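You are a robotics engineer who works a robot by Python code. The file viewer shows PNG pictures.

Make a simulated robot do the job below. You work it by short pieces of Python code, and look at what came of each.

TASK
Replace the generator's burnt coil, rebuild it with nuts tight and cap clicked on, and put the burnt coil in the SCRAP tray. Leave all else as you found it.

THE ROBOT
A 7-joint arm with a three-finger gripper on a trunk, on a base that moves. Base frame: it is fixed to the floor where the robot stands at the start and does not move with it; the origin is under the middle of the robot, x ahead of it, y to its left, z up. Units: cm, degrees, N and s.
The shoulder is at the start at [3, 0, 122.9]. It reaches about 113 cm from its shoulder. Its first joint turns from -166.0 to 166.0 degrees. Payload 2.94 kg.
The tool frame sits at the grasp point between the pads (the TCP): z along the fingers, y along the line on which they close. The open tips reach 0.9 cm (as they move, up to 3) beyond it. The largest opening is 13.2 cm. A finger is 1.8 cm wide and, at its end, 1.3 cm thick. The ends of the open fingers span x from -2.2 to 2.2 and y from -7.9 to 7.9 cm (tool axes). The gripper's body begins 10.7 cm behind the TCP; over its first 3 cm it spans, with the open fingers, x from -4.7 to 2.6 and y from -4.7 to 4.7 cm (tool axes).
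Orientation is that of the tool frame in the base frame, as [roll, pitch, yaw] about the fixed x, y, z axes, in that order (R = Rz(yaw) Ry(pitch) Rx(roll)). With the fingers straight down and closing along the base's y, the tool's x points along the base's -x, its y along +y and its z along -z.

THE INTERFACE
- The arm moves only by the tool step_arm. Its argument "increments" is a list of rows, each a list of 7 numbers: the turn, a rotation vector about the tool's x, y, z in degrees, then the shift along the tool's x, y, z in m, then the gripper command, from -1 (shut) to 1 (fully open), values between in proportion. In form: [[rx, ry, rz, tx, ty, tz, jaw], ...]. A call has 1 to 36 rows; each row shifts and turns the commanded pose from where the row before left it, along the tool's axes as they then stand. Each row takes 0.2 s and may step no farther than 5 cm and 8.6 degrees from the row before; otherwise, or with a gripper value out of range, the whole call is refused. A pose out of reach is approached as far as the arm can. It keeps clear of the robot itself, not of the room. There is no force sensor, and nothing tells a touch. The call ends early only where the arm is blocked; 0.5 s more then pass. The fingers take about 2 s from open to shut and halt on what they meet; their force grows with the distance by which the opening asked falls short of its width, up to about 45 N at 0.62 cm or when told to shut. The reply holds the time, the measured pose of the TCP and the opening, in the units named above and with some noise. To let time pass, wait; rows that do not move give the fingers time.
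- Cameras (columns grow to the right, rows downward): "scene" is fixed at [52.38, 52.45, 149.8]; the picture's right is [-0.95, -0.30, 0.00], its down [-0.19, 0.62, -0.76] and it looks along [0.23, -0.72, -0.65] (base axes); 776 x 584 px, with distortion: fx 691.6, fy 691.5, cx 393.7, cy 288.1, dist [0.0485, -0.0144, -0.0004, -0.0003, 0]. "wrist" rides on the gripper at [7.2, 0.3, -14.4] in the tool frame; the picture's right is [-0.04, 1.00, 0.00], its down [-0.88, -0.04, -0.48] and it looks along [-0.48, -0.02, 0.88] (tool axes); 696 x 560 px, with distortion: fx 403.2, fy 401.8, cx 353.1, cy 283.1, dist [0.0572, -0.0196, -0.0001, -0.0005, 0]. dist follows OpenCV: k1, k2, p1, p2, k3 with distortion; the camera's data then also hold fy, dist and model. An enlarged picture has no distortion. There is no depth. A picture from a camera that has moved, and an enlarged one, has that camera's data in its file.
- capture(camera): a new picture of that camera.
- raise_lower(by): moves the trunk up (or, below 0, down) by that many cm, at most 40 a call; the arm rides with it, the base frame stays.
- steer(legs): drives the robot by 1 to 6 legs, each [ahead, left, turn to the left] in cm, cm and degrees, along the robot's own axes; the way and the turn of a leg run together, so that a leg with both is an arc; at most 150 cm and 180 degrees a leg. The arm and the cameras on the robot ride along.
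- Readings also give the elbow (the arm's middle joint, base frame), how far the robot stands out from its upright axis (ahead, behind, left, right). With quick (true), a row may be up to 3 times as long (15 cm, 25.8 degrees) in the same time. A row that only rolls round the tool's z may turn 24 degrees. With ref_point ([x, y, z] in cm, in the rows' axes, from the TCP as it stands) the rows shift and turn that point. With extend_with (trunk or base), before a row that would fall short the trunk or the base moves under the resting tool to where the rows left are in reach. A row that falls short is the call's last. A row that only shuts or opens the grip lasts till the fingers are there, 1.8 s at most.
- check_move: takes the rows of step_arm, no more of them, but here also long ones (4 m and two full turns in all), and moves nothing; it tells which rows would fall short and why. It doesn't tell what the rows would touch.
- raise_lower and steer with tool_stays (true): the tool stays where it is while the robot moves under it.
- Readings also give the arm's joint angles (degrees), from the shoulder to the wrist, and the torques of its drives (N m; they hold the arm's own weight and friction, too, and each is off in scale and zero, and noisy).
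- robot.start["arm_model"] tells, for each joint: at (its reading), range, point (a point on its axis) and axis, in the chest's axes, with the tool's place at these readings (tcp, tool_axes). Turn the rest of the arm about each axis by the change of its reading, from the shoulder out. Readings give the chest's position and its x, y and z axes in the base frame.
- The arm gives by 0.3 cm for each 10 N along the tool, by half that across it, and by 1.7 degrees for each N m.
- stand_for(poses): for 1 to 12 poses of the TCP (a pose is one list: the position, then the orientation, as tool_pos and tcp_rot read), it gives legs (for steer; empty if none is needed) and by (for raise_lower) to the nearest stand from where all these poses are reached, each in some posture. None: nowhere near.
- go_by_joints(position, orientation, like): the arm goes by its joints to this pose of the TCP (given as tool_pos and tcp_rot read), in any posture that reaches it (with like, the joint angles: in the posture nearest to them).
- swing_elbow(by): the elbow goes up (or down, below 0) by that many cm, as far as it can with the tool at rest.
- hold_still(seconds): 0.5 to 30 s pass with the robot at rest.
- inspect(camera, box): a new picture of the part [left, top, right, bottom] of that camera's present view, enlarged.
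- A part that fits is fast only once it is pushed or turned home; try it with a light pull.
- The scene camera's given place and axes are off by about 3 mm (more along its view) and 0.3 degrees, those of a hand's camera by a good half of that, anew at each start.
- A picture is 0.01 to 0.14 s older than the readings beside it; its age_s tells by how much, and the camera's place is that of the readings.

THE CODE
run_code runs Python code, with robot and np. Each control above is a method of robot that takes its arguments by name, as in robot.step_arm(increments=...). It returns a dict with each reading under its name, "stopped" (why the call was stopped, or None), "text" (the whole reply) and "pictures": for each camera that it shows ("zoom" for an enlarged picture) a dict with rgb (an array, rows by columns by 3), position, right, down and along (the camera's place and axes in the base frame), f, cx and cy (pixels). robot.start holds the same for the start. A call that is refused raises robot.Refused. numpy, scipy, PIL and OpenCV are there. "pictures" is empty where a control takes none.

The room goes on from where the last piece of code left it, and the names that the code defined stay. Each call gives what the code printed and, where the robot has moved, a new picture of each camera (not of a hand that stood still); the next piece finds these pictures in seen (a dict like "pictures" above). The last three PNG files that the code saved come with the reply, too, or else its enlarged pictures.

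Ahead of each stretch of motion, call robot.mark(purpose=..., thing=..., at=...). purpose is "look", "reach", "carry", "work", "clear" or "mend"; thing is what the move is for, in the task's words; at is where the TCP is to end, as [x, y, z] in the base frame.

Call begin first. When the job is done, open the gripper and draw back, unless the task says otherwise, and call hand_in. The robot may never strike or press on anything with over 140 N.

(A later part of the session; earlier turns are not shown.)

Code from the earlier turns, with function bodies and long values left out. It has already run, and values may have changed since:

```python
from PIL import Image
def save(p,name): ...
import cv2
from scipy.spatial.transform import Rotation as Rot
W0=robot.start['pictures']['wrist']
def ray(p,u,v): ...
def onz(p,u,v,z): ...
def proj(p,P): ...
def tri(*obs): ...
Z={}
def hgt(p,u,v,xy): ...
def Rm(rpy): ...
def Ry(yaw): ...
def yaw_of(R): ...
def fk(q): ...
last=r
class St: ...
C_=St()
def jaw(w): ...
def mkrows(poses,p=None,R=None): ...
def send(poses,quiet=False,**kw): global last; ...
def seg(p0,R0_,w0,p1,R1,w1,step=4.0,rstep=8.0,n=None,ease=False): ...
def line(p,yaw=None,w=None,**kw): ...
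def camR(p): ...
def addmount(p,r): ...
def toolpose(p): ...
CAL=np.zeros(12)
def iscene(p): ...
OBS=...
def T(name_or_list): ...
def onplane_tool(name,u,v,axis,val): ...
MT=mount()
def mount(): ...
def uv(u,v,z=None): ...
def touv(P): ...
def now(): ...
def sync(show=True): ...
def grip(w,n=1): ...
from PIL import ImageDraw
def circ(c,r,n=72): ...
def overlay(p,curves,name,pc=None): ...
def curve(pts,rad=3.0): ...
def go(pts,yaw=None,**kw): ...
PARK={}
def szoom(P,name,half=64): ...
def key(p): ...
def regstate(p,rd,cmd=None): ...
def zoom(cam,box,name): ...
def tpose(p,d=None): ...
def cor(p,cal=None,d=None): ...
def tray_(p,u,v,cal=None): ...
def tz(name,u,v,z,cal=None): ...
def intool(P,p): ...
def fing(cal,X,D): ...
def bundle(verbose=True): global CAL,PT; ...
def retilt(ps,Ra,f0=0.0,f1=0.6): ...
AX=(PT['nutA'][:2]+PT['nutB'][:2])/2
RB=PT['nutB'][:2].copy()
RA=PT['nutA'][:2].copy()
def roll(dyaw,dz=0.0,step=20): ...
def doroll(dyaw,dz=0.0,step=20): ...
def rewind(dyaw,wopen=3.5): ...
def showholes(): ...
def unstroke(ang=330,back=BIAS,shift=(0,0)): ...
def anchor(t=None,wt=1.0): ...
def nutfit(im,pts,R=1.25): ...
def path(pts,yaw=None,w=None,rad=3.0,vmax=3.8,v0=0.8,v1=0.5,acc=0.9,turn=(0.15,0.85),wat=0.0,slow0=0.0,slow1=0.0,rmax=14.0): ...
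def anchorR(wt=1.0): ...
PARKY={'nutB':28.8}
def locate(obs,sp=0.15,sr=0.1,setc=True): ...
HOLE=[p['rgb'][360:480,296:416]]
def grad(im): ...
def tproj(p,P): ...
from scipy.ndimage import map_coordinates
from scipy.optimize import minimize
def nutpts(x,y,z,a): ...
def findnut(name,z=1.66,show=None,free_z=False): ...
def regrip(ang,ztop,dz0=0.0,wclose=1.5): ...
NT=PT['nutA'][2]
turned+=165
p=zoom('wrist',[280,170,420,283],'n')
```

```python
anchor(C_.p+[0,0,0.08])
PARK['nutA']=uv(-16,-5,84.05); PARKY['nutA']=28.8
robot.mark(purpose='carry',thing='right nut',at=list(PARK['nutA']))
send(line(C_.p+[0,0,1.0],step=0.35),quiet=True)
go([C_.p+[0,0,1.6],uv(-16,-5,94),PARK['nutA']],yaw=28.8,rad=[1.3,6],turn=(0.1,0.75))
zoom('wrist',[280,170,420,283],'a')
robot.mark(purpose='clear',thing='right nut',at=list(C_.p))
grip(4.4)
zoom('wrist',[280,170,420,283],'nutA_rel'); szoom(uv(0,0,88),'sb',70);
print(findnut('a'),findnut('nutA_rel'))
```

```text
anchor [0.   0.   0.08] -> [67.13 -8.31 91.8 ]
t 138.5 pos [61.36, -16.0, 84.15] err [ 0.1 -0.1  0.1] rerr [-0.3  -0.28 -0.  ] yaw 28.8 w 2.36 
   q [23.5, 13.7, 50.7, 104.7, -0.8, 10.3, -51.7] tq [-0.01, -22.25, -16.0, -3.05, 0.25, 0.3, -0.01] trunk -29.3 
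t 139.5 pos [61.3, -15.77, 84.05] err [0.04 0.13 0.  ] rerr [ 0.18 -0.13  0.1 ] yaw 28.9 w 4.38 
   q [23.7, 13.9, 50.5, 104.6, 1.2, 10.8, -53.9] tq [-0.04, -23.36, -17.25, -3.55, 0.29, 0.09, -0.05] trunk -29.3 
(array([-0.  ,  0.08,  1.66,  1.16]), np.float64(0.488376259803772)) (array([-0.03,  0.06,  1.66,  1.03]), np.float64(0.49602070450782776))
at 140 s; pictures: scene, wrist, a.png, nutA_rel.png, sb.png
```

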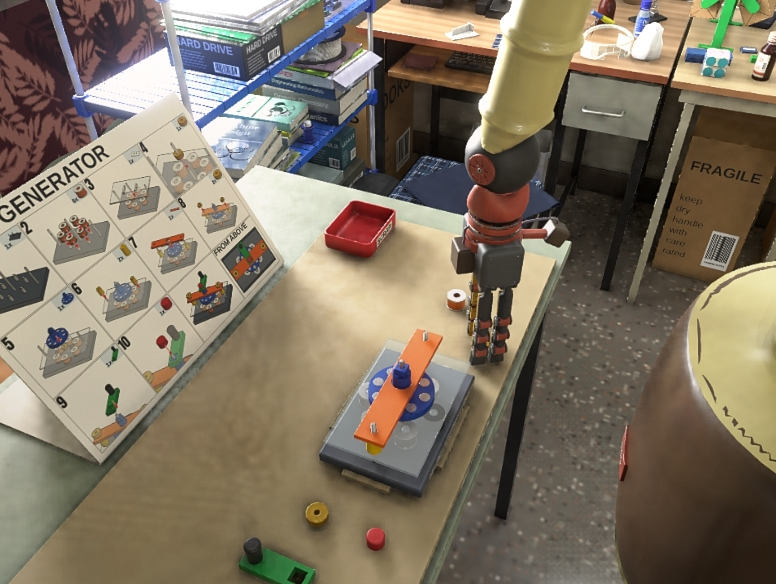

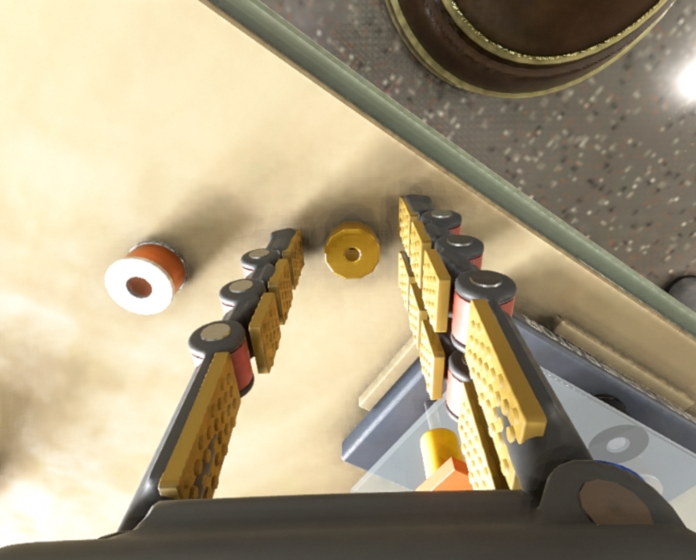

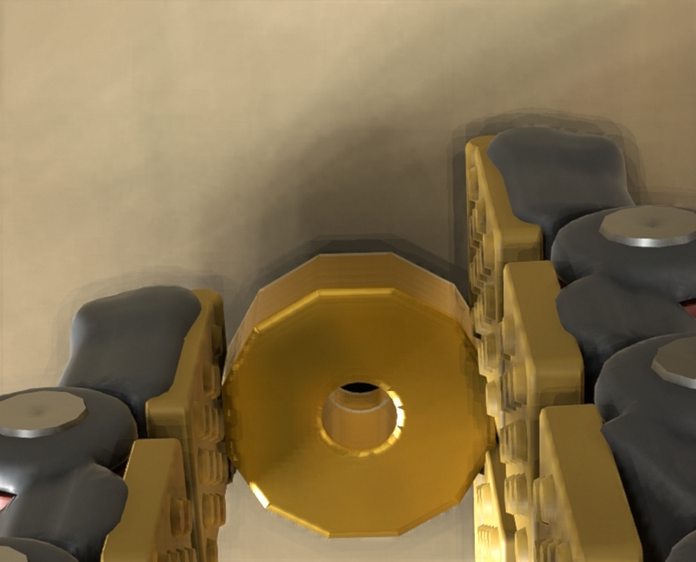

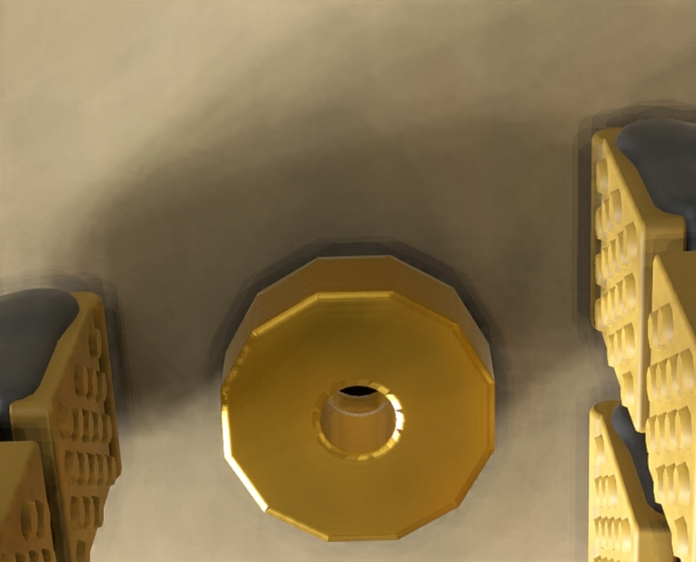

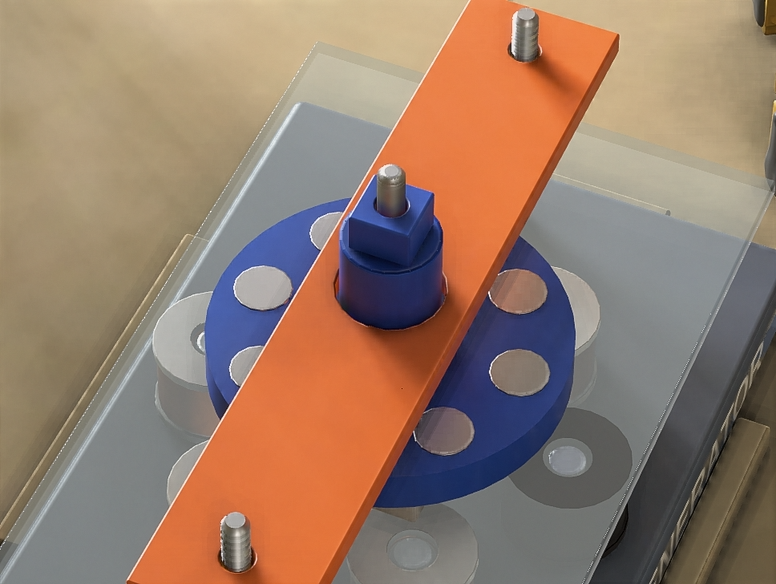

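```python
robot.mark(purpose='reach',thing='generator bridge',at=list(uv(0,0,90.3)))
go([uv(-16,-5,96.5),uv(0,0,96.5),uv(0,0,94.5)],yaw=83.7,w=5.2,wat=0.15,rad=[6,2],turn=(0.12,0.9))
Z['W7']=seen['wrist']=robot.capture(camera='wrist')['pictures']['wrist']; regstate(Z['W7'],last,(C_.p.copy(),C_.R.copy()))
def wzoom(P,name,half=60):
    p=robot.capture(camera='wrist')['pictures']['wrist']; regstate(p,last,(C_.p.copy(),C_.R.copy()))
    u,v=proj(cor(p),P); h=half*560/696; u=np.clip(u,half,696-half); v=np.clip(v,h,560-h); return zoom('wrist',[u-half,v-h,u+half,v+h],name)
wzoom([*RA,89],'w7a'); wzoom([*AX,90],'w7c'); wzoom([*RB,89],'w7b');
```

```text
t 142.5 pos [68.03, -0.38, 94.53] err [0.05 0.17 0.03] rerr [-0.12 -0.19  0.  ] yaw 83.7 w 5.21 
   q [0.5, 5.7, 42.3, 107.4, -0.1, 24.2, -84.1] tq [0.1, -22.06, -18.27, -6.64, 0.36, -0.03, -0.11] trunk -29.3
at 142 s; pictures: scene, wrist, w7a.png, w7c.png, w7b.png
```

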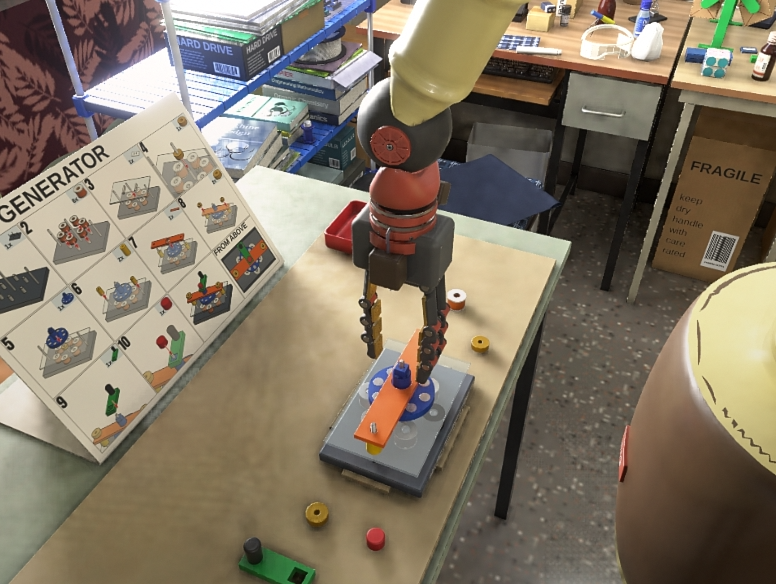

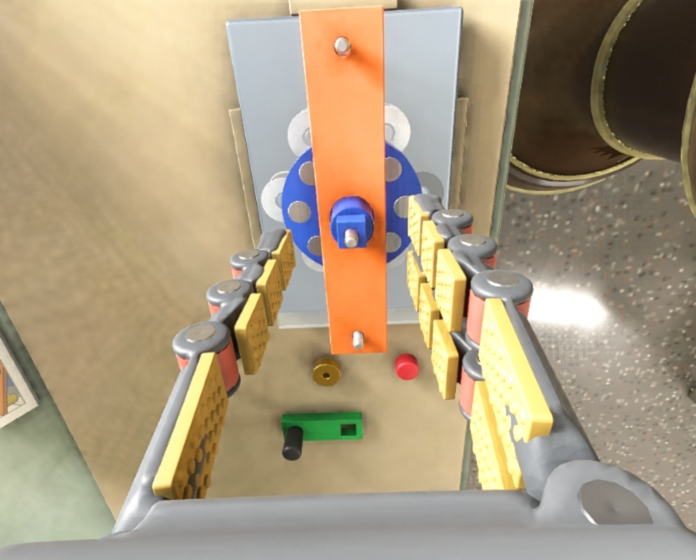

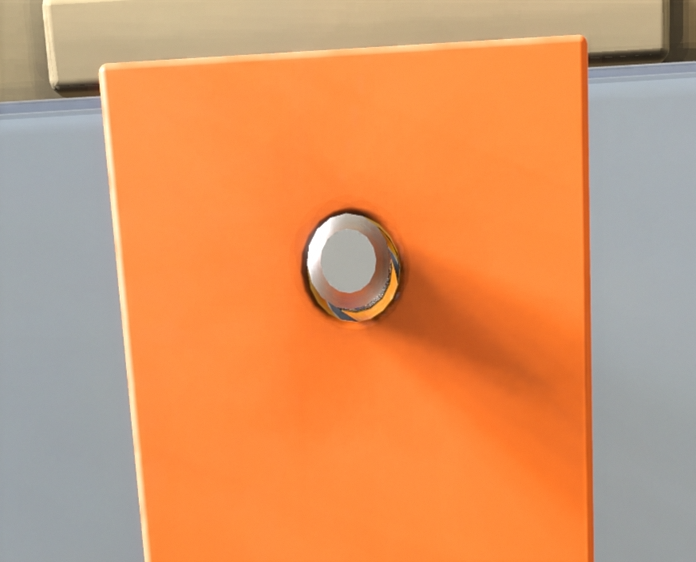

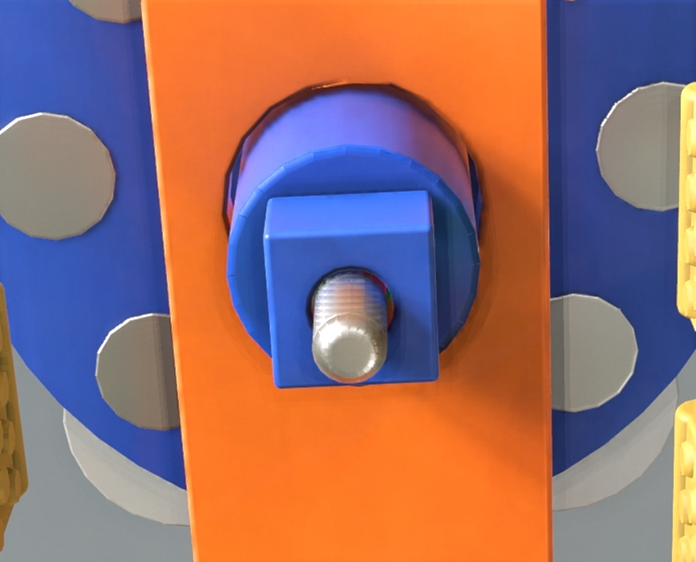

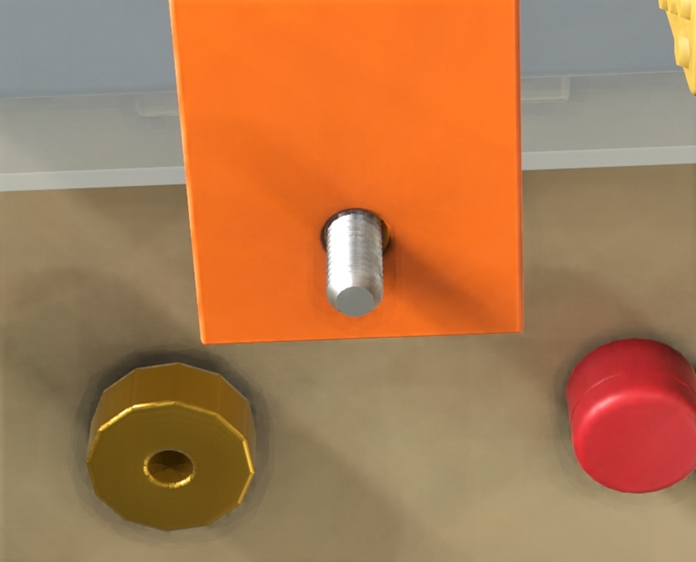

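```python
OBS.update(rA=[('sb',526,14),('w7a',348,261)],rC=[('sb',390,171),('w7c',350,353),('w6l',412,209)],rB=[('sb',235,520),('w7b',355,301)],b1=[('sb',619,35),('w7a',588,37)])
OBS['spare'].append(('w6s',585,236)); Z['w6s']=dict(Z['w6']); Z['w6s'].update({k:W0[k] for k in ('f','fy','cx','cy','dist')})
OBS['nutA2']=[('w6',350,396),('sA',388,267)]
bundle(['rA','rC','rB','b1','br1','axtip','nutA','nutA2'])
t,R=tpose(Z['w7a']); print(t,yaw_of(R),C_.p)
for k in ('rA','rC','rB'): print(k,intool(PT[k],Z['w7a']))
zt=t[2]-88.15
P=np.array([tz(*a,zt) for a in [('w7a',101,66),('w7a',588,37),('w7b',203,344),('w7b',523,331)]]); print(P,P.mean(0))
```

```text
CAL [ 0.22 -0.09  0.36  0.25 -0.16 -0.08  0.02 -0.04 -0.06 -0.03  0.03  0.09] cost 39.3759132522843
sd [0.16 0.2  0.29 0.13 0.11 0.11 0.03 0.1  0.18 0.11 0.09 0.08]
  state [ 38.5  -36.67 101.93] [-0.01  0.02  0.    0.    0.    0.01]
  state [ 60.25 -36.73 102.01] [ 0.02 -0.01 -0.   -0.   -0.01 -0.01]
  state [68.   -0.63 93.81] [ 0.03 -0.   -0.    0.02 -0.02 -0.02]
  state [ 67.85  -0.61 101.16] [ 0.03  0.03 -0.02  0.    0.03 -0.02]
  state [69.64 -0.8  97.53] [-0.11 -0.04  0.04 -0.01  0.01  0.03]
  state [68.   -0.49 94.48] [ 0.04  0.05  0.02  0.   -0.    0.  ]
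  state [67.43 -8.19 93.26] [-0.05 -0.06  0.01 -0.    0.01 -0.01]
  state [68.87  7.25 93.43] [ 0.02  0.02 -0.03 -0.    0.    0.01]
rA [67.17 -8.24 89.43] uv [-7.74  0.03 89.43] [0.01 0.01]
rC [67.99 -0.52 91.83] uv [ 0.03  0.   91.83] [0.01 0.01 0.01]
rB [68.8   7.24 89.45] uv [ 7.83 -0.04 89.45] [0. 0.]
b1 [65.23 -9.4  88.25] uv [-9.1  -1.76 88.25] [0.01 0.01]
br1 [65.25 -9.41 88.27] uv [-9.11 -1.74 88.27] [0.01 0.02 0.01 0.01]
axtip [68.02 -0.57 91.75] uv [-0.02  0.04 91.75] [0.02 0.02 0.01]
nutA [67.16 -8.28 89.52] uv [-7.77  0.03 89.52] [0. 0. 0. 0.]
nutA2 [67.17 -8.26 89.55] uv [-7.75  0.03 89.55] [0.01 0.01]
[68.04 -0.44 94.5 ] 83.69128235633502 [67.98 -0.55 94.5 ]
rA [7.84 0.02 5.08]
rC [0.08 0.05 2.67]
rB [-7.72  0.1   5.04]
[[ 9.2  -1.76  6.35]
 [ 9.22  1.83  6.35]
 [-9.25 -1.65  6.35]
 [-9.23  1.94  6.35]] [-0.02  0.09  6.35]
at 142 s; pictures: none, as the robot has not moved
```

```python
C_.p=C_.p+0.7*(t-C_.p)
RA=PT['rA'][:2].copy(); RB=PT['rB'][:2].copy(); AC=PT['rC'][:2].copy(); GY=-6.0
bc=(t+R@[0.02,0.09,6.25])[:2]; print(bc)
go([[*bc,90.4]],yaw=84.0,turn=(0,0.5),vmax=1.5,v1=0.4)
zoom('wrist',[270,170,440,307],'a')
grip(3.0)
wzoom([*RA,89],'bg_a'); wzoom([*RB,89],'bg_b'); szoom(uv(0,0,88),'b',70);
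```

```text
[67.96 -0.46]
t 143.7 pos [68.06, -0.42, 90.46] err [0.1  0.04 0.06] rerr [-0.12 -0.19  0.3 ] yaw 84.3 w 5.21 
   q [0.5, 9.7, 44.8, 105.4, -0.2, 19.6, -84.6] tq [-0.2, -23.36, -17.66, -5.13, 0.38, 0.0, -0.06] trunk -29.3 
t 145.2 pos [68.09, -0.42, 90.45] err [0.13 0.04 0.05] rerr [-0.21 -0.08  0.3 ] yaw 84.3 w 3.63 
   q [0.5, 9.9, 44.8, 105.2, -0.4, 19.8, -84.3] tq [-0.5, -23.43, -18.58, -5.59, 0.28, -0.03, -0.01] trunk -29.3
at 145 s; pictures: scene, wrist, bg_a.png, bg_b.png, b.png
```

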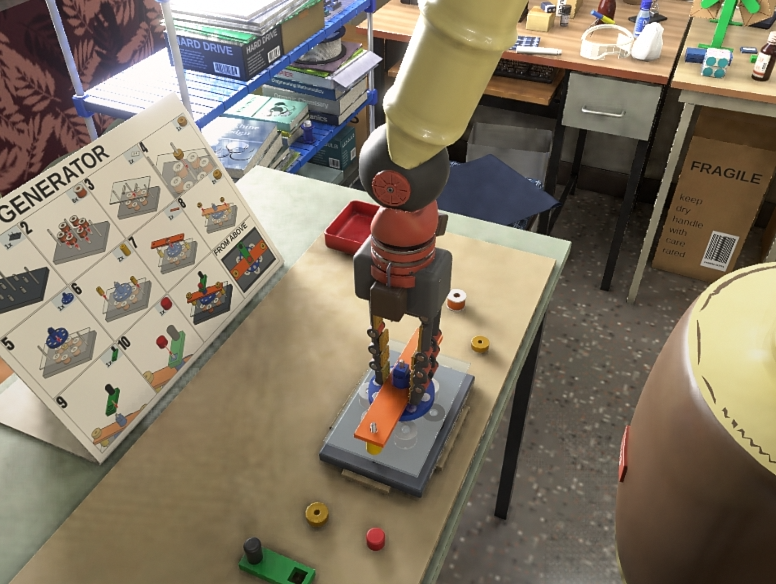

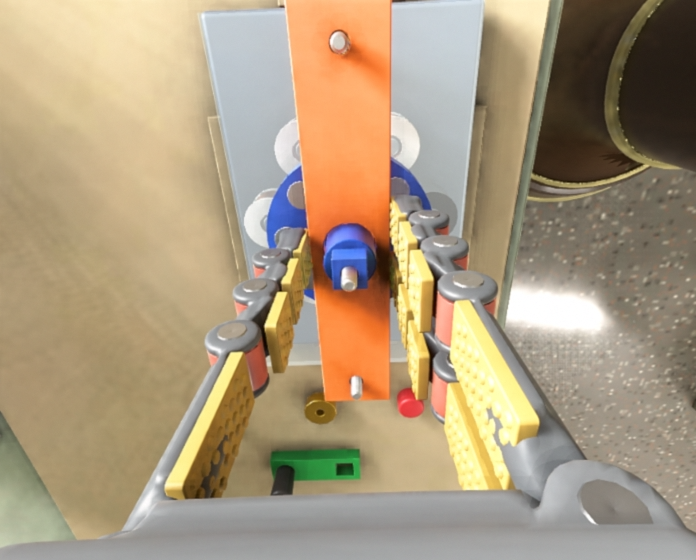

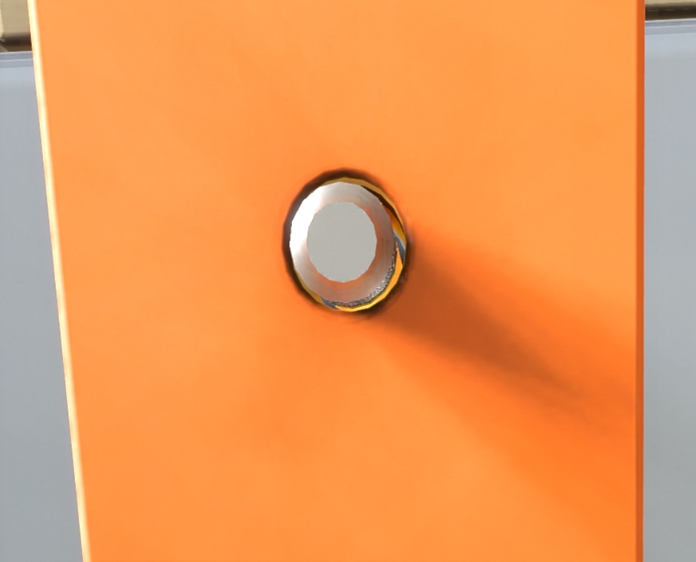

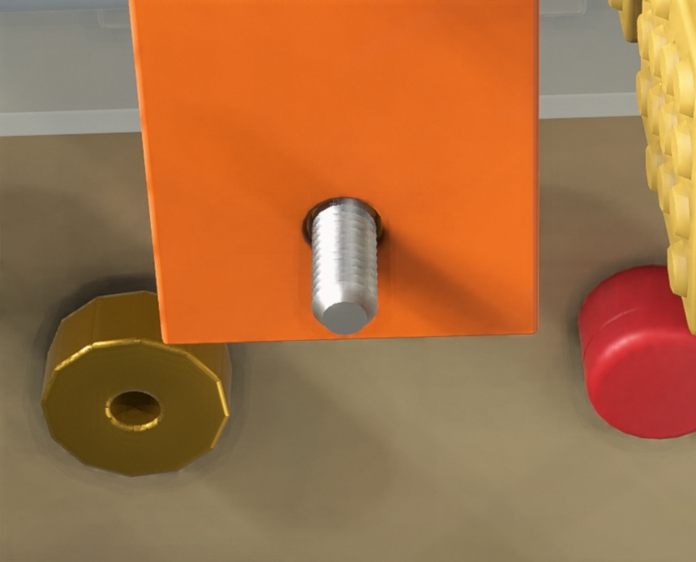

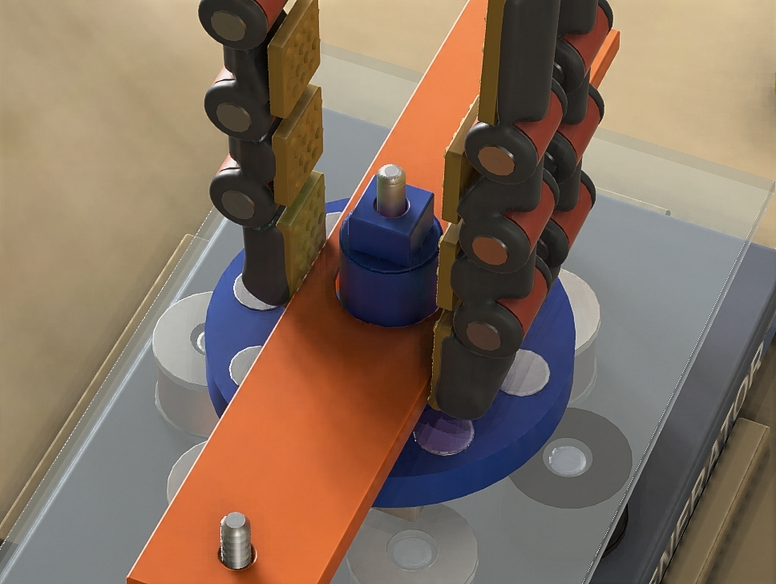

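```python
GR={'bridge':(C_.p.copy(),C_.yaw)}
robot.mark(purpose='carry',thing='generator bridge',at=list(C_.p+[0,0,5.3]))
go([C_.p+[0,0,3.0]],v0=0.3,vmax=0.6,v1=0.6,acc=0.2)
szoom(uv(0,0,88),'b',70); zoom('wrist',[270,170,440,307],'a');
```

```text
t 146.7 pos [67.94, -0.3, 93.43] err [-0.02  0.16  0.03] rerr [-0.22 -0.18  0.3 ] yaw 84.3 w 3.63 
   q [0.4, 6.7, 43.0, 107.0, -0.4, 23.0, -84.4] tq [-0.23, -21.56, -18.46, -6.4, 0.19, 0.12, 0.02] trunk -29.3
at 147 s; pictures: scene, wrist, b.png, a.png
```

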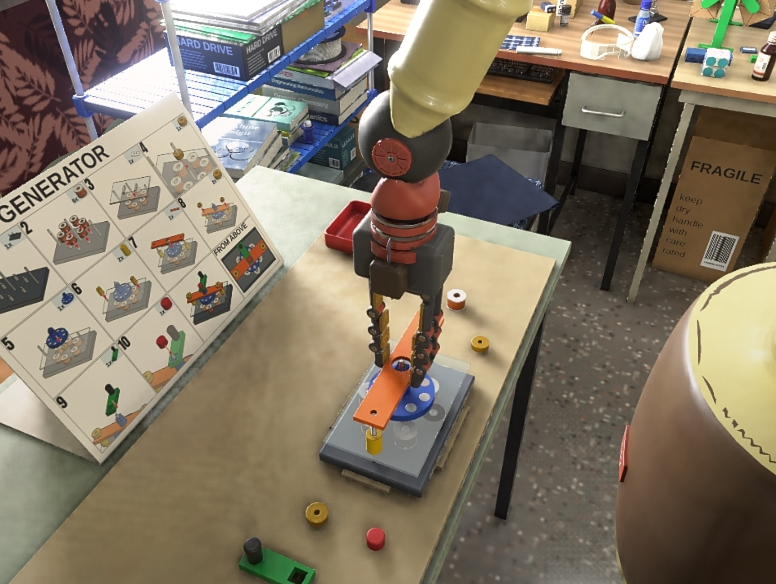

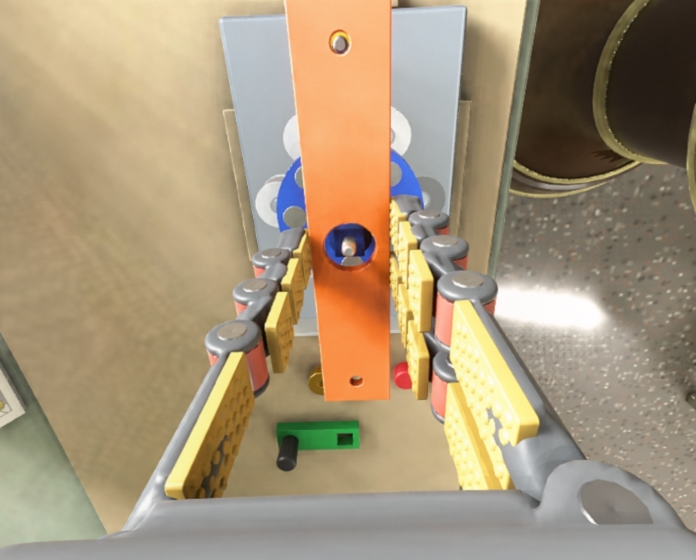

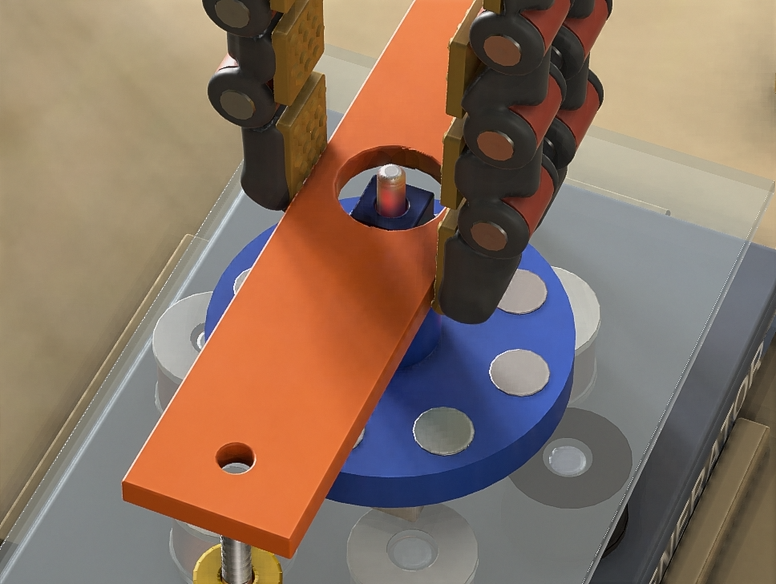

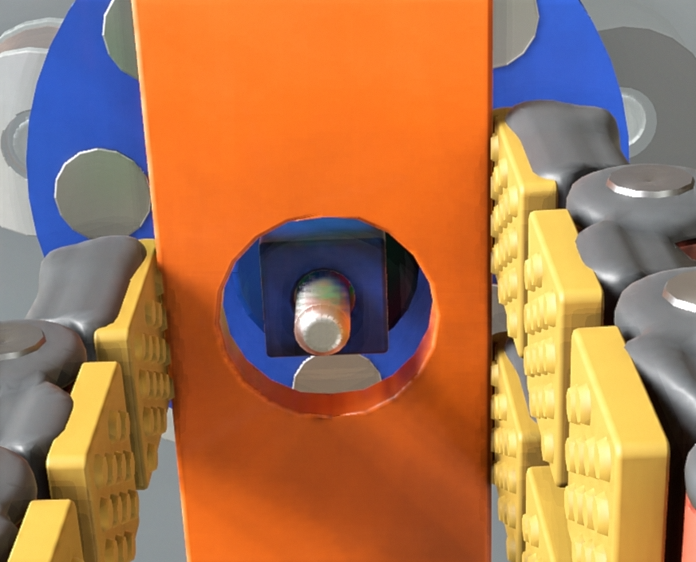

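```python
print(PT['spare']); TZ=81.08
wzoom([*RA,90],'bh_a'); wzoom([*RB,91],'bh_b')
PARK['bridge']=uv(21,17,TZ+2.8-0.05); PARKY['bridge']=84.0
robot.mark(purpose='carry',thing='generator bridge',at=list(PARK['bridge']))
go([C_.p+[0,0,4.0],uv(21,17,96.5),PARK['bridge']],rad=[1.8,8],v0=0.7)
zoom('wrist',[270,170,440,307],'a')
robot.mark(purpose='clear',thing='generator bridge',at=list(C_.p))
grip(5.0)
zoom('wrist',[270,170,440,307],'bridge_rel'); szoom(uv(0,0,87),'sc',75);
```

```text
[ 66.5  -23.49  83.02]
t 150.7 pos [87.18, 18.44, 83.97] err [-0.   -0.02  0.14] rerr [-0.21 -0.08  0.3 ] yaw 84.3 w 3.63 
   q [-16.7, 40.5, 33.1, 71.3, -0.3, 34.7, -67.3] tq [0.51, -36.87, -21.84, -8.65, 0.39, 0.0, -0.07] trunk -29.3 
t 151.9 pos [87.21, 18.4, 83.99] err [ 0.03 -0.06  0.16] rerr [-0.21 -0.08  0.3 ] yaw 84.3 w 4.98 
   q [-16.7, 40.5, 33.0, 71.2, -0.4, 34.8, -67.3] tq [-0.04, -35.96, -22.22, -8.77, 0.29, 0.09, -0.08] trunk -29.3
at 152 s; pictures: scene, wrist, a.png, bridge_rel.png, sc.png
```

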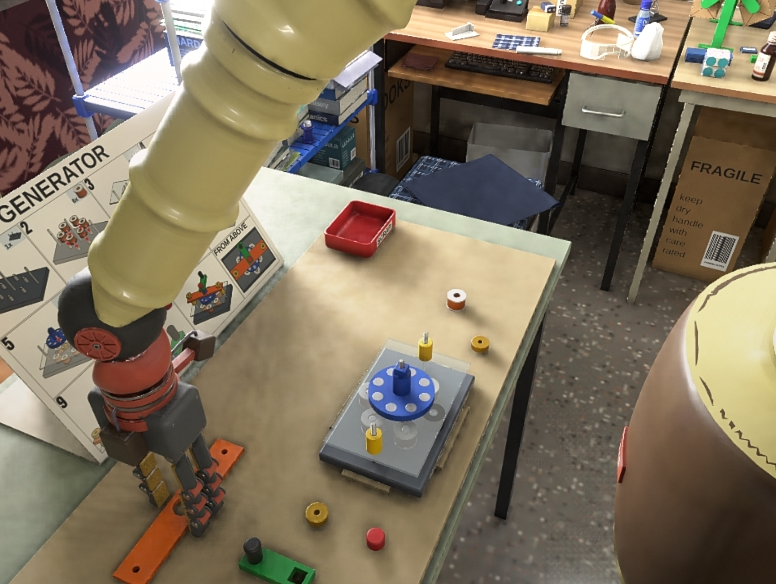

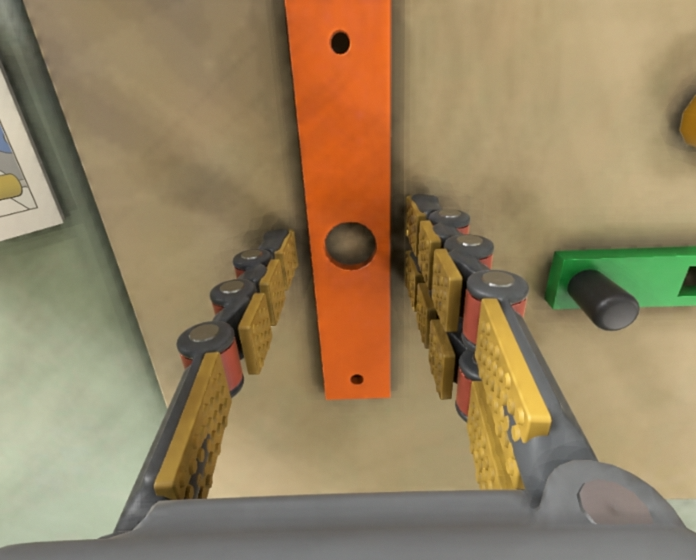

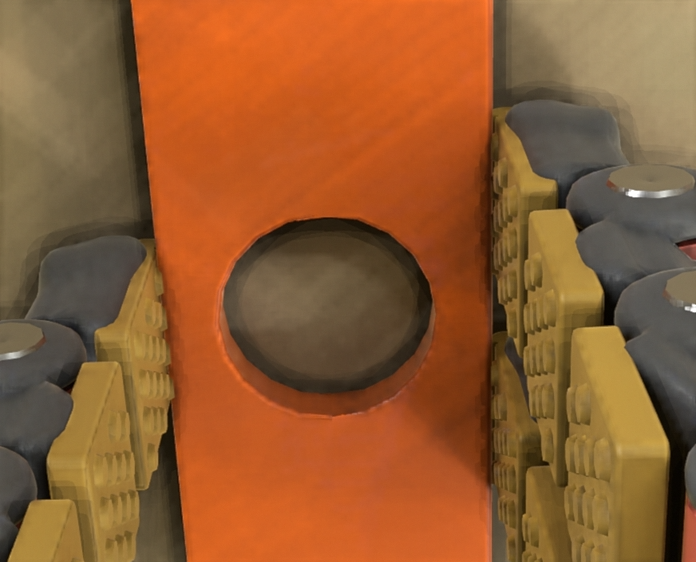

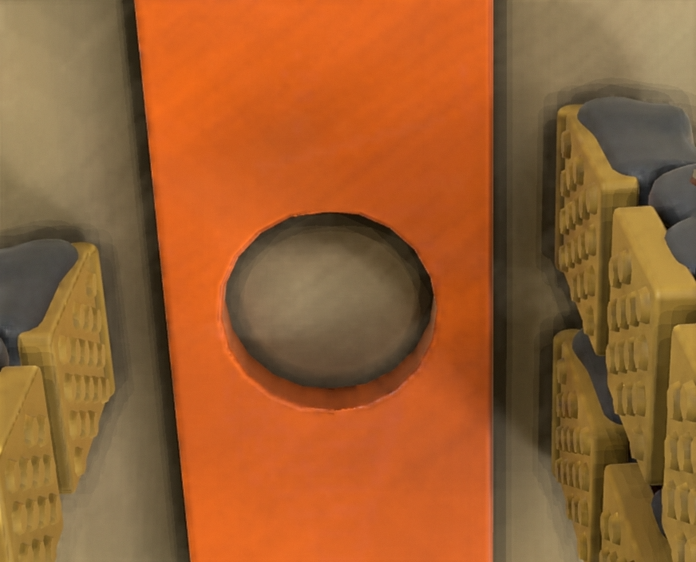

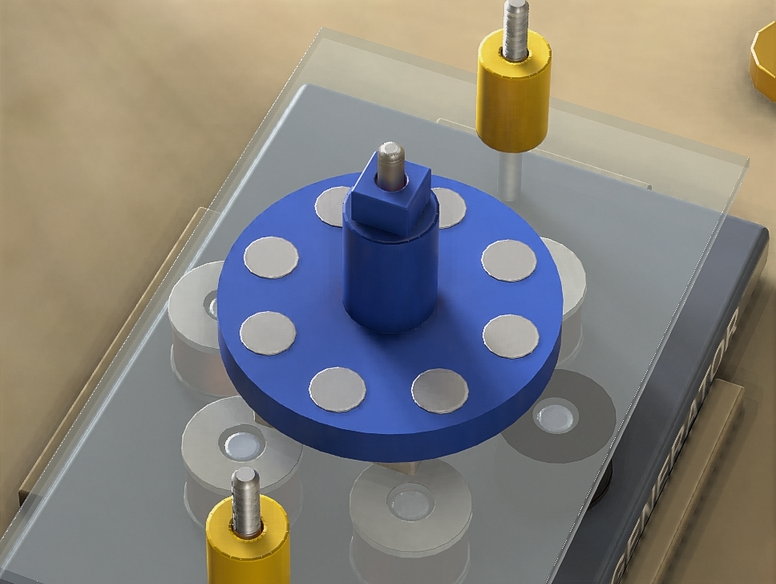

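```python
TZ=81.03
anchor(C_.p+[0.03,0.04,0.08]); C_.R=Ry(84.25); C_.yaw=84.25
def findcirc(name,circs,z,x0=(0,0),rng=0.3,show=None,free_z=False,mask=None):
    """circs: list of (radius, depth below the top, angle from, angle to) in the tool frame"""
    p=Z[name]; G=cv2.GaussianBlur(grad(p['rgb']),(0,0),1.0)
    E=np.concatenate([np.c_[r*np.cos(a),r*np.sin(a),np.full(len(a),dz)] for r,dz,a0,a1 in circs for a in [np.radians(np.arange(a0,a1,4.))]])
    def sc(v):
        q=tproj(p,E+[v[0],v[1],z+(v[2] if free_z else 0)]); return -map_coordinates(G,[q[:,1],q[:,0]],order=1).mean()
    best=min((sc([x,y,0]),x,y) for x in x0[0]+np.arange(-rng,rng+.01,.025) for y in x0[1]+np.arange(-rng,rng+.01,.025))
    v0=np.r_[best[1:],0]; s=minimize(sc,v0,method='Nelder-Mead',options=dict(initial_simplex=np.r_[[v0],v0+0.03*np.eye(3)],xatol=1e-3,fatol=1e-5))
    out=np.array([s.x[0],s.x[1],z+(s.x[2] if free_z else 0)])
    if show:
        im=Image.fromarray(p['rgb']).copy(); d=ImageDraw.Draw(im)
        for u,w in tproj(p,E+out): d.ellipse([u-1,w-1,u+1,w+1],fill=(255,0,255))
        im.save(show)
    return out,-s.fun
def zread(name): return (last['tool_pos'][2]+toolpose(Z[name])[0][2]+2*C_.p[2])/4
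print('spacer B top',hgt(cor(Z['sc']),248,528,RB),'A',hgt(cor(Z['sc']),515,54,RA))
robot.mark(purpose='reach',thing='left spacer',at=[*RB,88.55])
go([uv(21,17,94.5),[*RB,95],[*RB,88.55]],yaw=84.0,w=3.4,wat=0.15,rad=[7,2.3])
zoom('wrist',[280,180,420,293],'sp0'); szoom([*RB,87],'b',40);
```

```text
anchor [0.03 0.04 0.08] -> [87.21 18.5  83.91]
spacer B top [68.77  7.23 87.63] A [67.15 -8.24 87.65]
t 155.2 pos [68.68, 7.23, 88.54] err [-0.12 -0.01 -0.01] rerr [-0.31 -0.07 -0.3 ] yaw 83.7 w 3.39 
   q [-9.6, 13.2, 45.3, 102.2, -0.8, 19.1, -73.5] tq [0.29, -24.51, -17.98, -5.16, 0.39, -0.05, -0.1] trunk -29.3
at 155 s; pictures: scene, wrist, sp0.png, b.png
```

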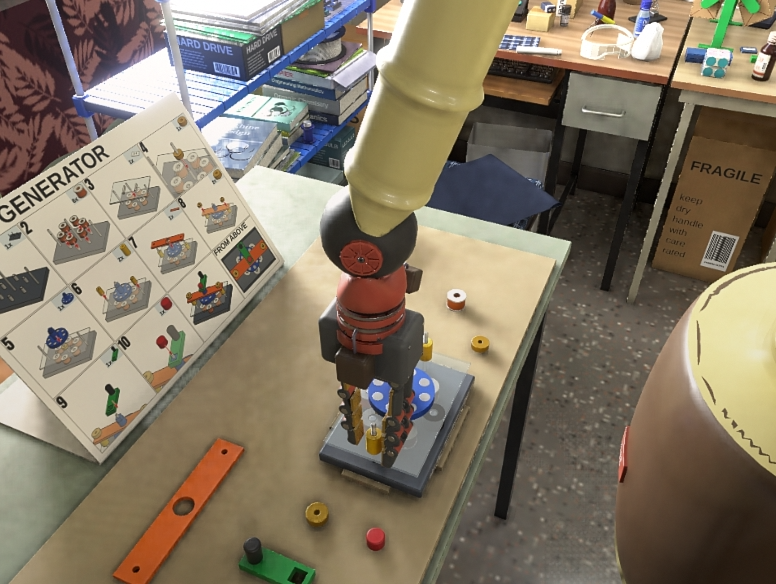

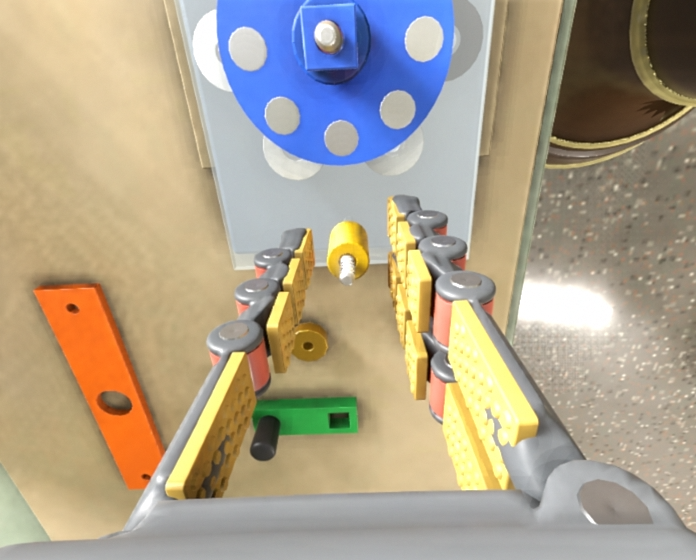

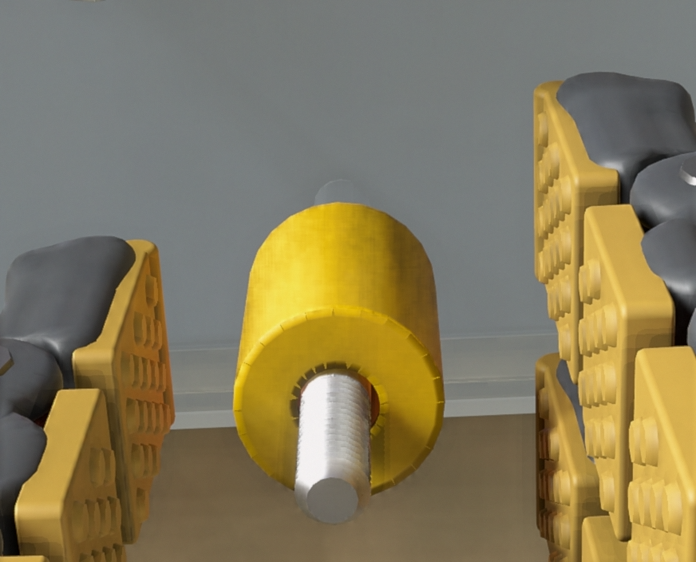

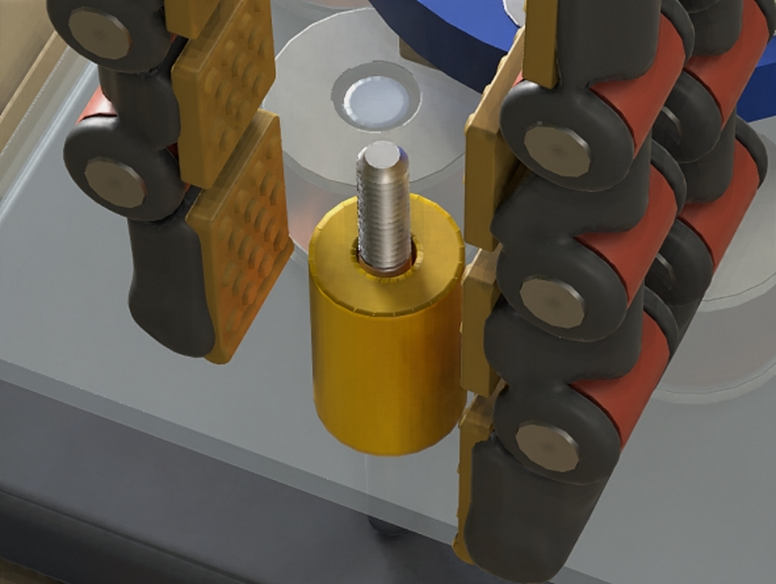

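```python
z=zread('sp0')-87.64; print(z)
for R_ in (0.85,0.875,0.9): print(R_,findcirc('sp0',[(R_,0.04,-150,150),(R_,2.6,-70,70)],z,show='a.png'))
print('rod tip',tz('sp0',333,500,z-1.81))
SPC=[(0.88,0.04,-150,150),(0.88,2.6,-70,70)]
print(findcirc('sp0',SPC,z,show='a.png',free_z=True))
```

```text
0.8704929426783821
0.85 (array([-0.02, -0.09,  0.87]), np.float64(0.45883089303970337))
0.875 (array([-0.03, -0.07,  0.87]), np.float64(0.4765762388706207))
0.9 (array([-0.06, -0.09,  0.87]), np.float64(0.4735054075717926))
rod tip [ 0.03 -0.11 -0.94]
(array([-0.07, -0.07,  0.95]), np.float64(0.47638073563575745))
at 155 s; pictures: a.png
```

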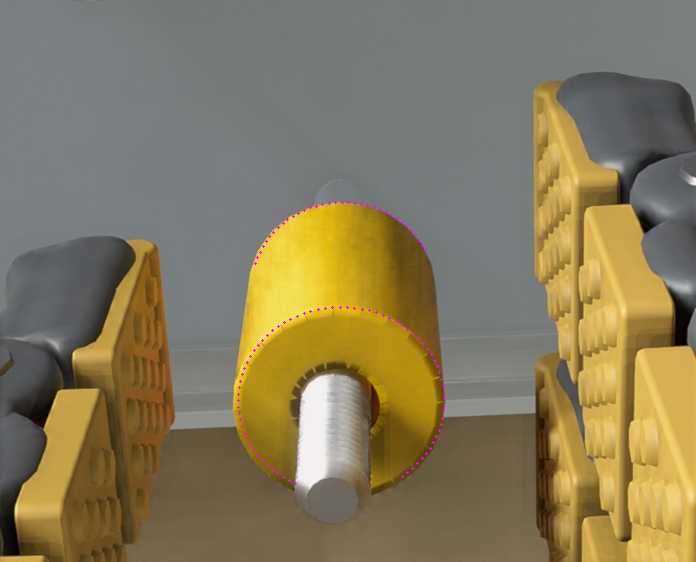

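```python
SPC=[(0.9,0.05,-150,150),(0.9,2.6,-70,70)]
def closeon(d,w,wmid=None,n=2):
    keep=C_.p.copy(); p1=C_.p+C_.R@np.array(d,float)
    r=send([(p1,C_.R,C_.w if wmid is None else wmid)]+[(p1,C_.R,w)]*n); C_.p=np.r_[keep[:2],C_.p[2]]; return r
closeon([0.02,-0.14,0],1.2,2.6)
zoom('wrist',[280,180,420,293],'spB_grip'); print(findcirc('spB_grip',SPC,0.9))
robot.mark(purpose='carry',thing='left spacer',at=list(uv(15,10,84.5)))
go([C_.p+[0,0,4.9]],v0=0.4,vmax=1.0,v1=1.0,acc=0.3)
zoom('wrist',[280,180,420,293],'a'); szoom([*RB,88],'b',50); print(findcirc('a',SPC,0.9))
```

```text
t 156.6 pos [68.95, 7.3, 88.5] err [ 0.02  0.1  -0.05] rerr [-0.3   0.03 -0.3 ] yaw 83.7 w 1.66 
   q [-9.6, 13.4, 45.1, 102.0, -1.0, 19.3, -73.3] tq [-0.19, -24.38, -18.31, -5.73, 0.19, 0.09, -0.03] trunk -29.3 
(array([-0.12,  0.07,  0.9 ]), np.float64(0.4623444974422455))
t 158.3 pos [68.75, 7.3, 93.41] err [-0.05  0.06 -0.04] rerr [-0.3   0.03 -0.3 ] yaw 83.7 w 1.66 
   q [-9.7, 8.2, 42.4, 104.8, -0.8, 24.4, -73.4] tq [-0.55, -23.47, -18.45, -6.23, 0.26, 0.12, -0.13] trunk -29.3 
(array([-0.1 ,  0.08,  0.9 ]), np.float64(0.4667709469795227))
at 158 s; pictures: scene, wrist, spB_grip.png, a.png, b.png
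```

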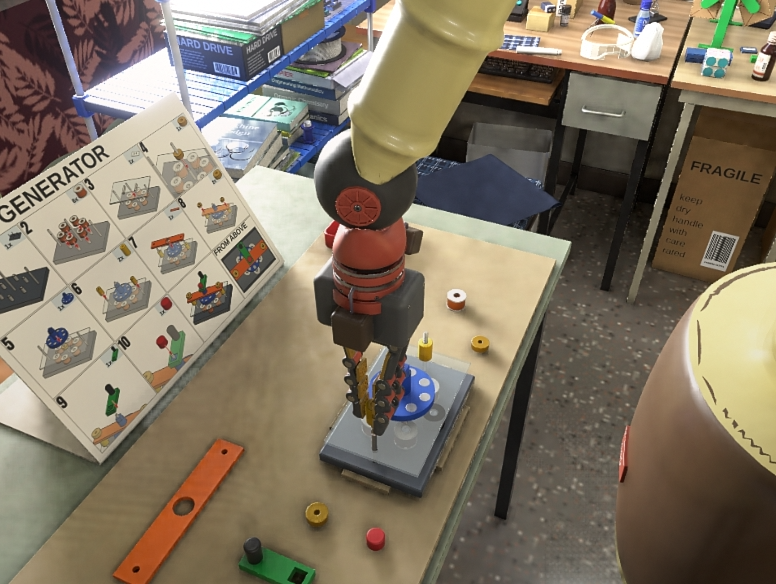

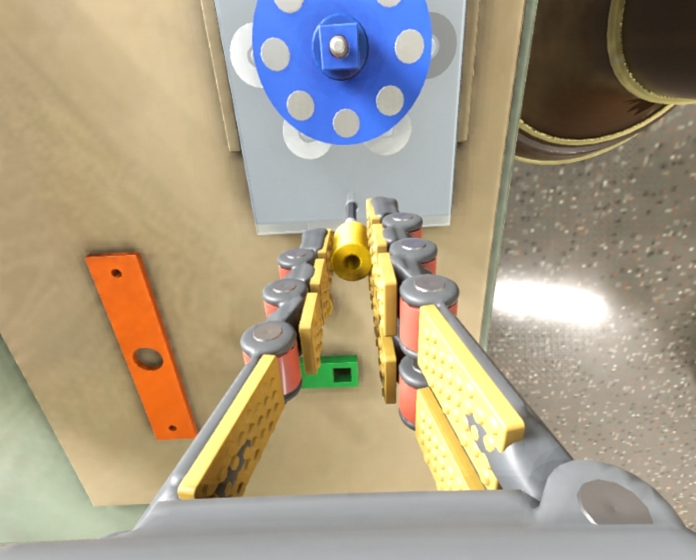

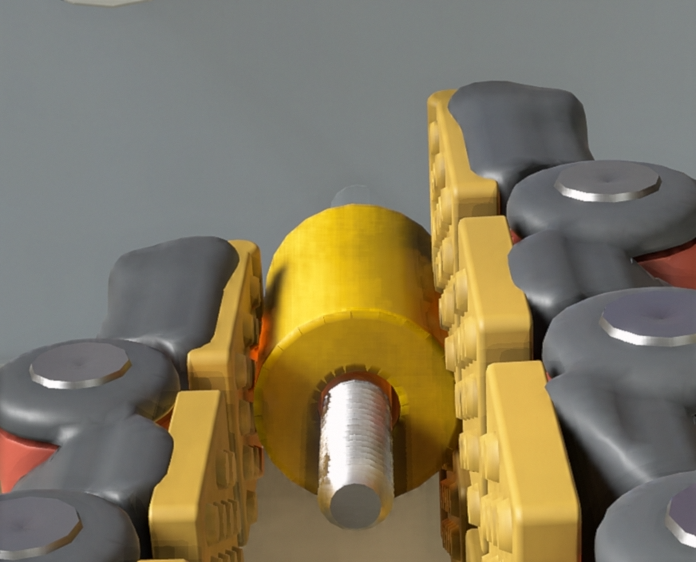

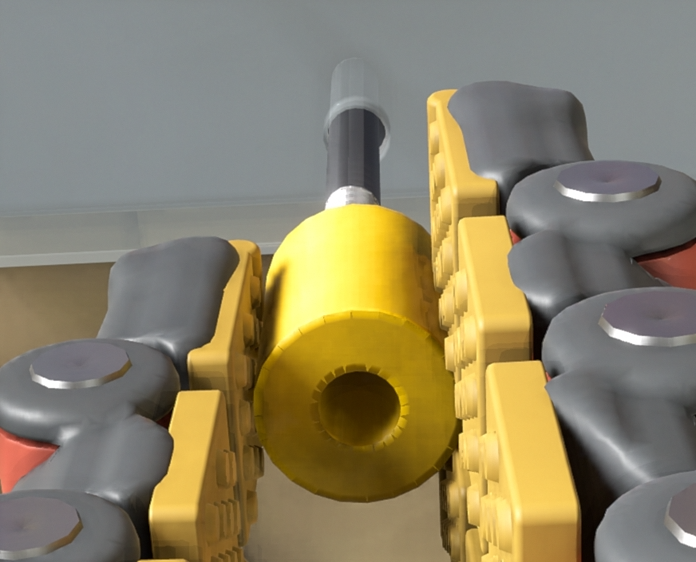

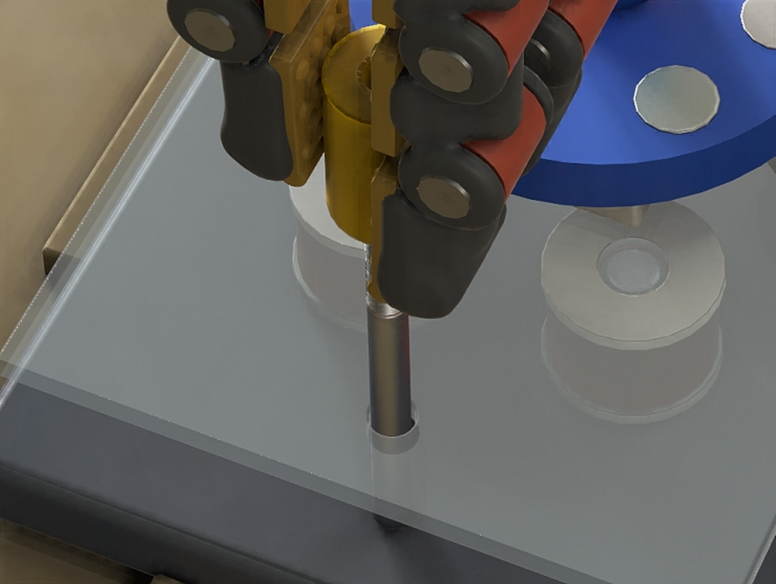

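```python
PARK['spB']=uv(15,10,84.52); PARKY['spB']=84.0
go([C_.p+[0,0,1.0],uv(15,10,94),PARK['spB']],rad=[1.0,6],v0=0.8)
zoom('wrist',[280,180,420,293],'a')
robot.mark(purpose='clear',thing='left spacer',at=list(C_.p))
grip(3.4)
zoom('wrist',[280,180,420,293],'spB_rel'); print(findcirc('a',SPC,0.9),findcirc('spB_rel',SPC,0.9))
robot.mark(purpose='reach',thing='right spacer',at=[*RA,88.55])
go([uv(15,10,95.5),[*RA,96.5],[*RA,88.55]],rad=[7,3.2])
zoom('wrist',[280,180,420,293],'sp0'); z=zread('sp0')-87.64; print(z,findcirc('sp0',SPC,z,show='b.png'))
```

```text
t 160.6 pos [79.64, 13.3, 84.56] err [0.07 0.03 0.04] rerr [ 0.18 -0.22 -0.2 ] yaw 83.8 w 1.66 
   q [-13.6, 29.5, 39.7, 84.1, 0.3, 26.2, -70.5] tq [0.36, -31.27, -20.23, -7.08, 0.32, 0.01, -0.1] trunk -29.3 
t 161.5 pos [79.59, 13.2, 84.46] err [ 0.02 -0.07 -0.06] rerr [ 0.19 -0.12 -0.2 ] yaw 83.8 w 3.41 
   q [-13.6, 29.6, 39.7, 84.1, 0.2, 26.2, -70.4] tq [-0.56, -31.62, -19.89, -6.83, 0.26, 0.13, -0.07] trunk -29.3 
(array([-0.1 ,  0.08,  0.9 ]), np.float64(0.47188320755958557)) (array([-0.18,  0.02,  0.9 ]), np.float64(0.48327553272247314))
t 165.0 pos [67.17, -8.35, 88.55] err [ 0.   -0.11  0.  ] rerr [ 0.09 -0.11 -0.2 ] yaw 83.8 w 3.41 
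   q [11.1, 11.6, 46.3, 103.7, 0.1, 18.1, -95.1] tq [-0.3, -23.98, -17.73, -5.37, 0.2, -0.04, -0.05] trunk -29.3 
0.8820813617670495 (array([-0.15,  0.05,  0.88]), np.float64(0.471869558095932))
at 165 s; pictures: scene, wrist, spB_rel.png, sp0.png, b.png
```

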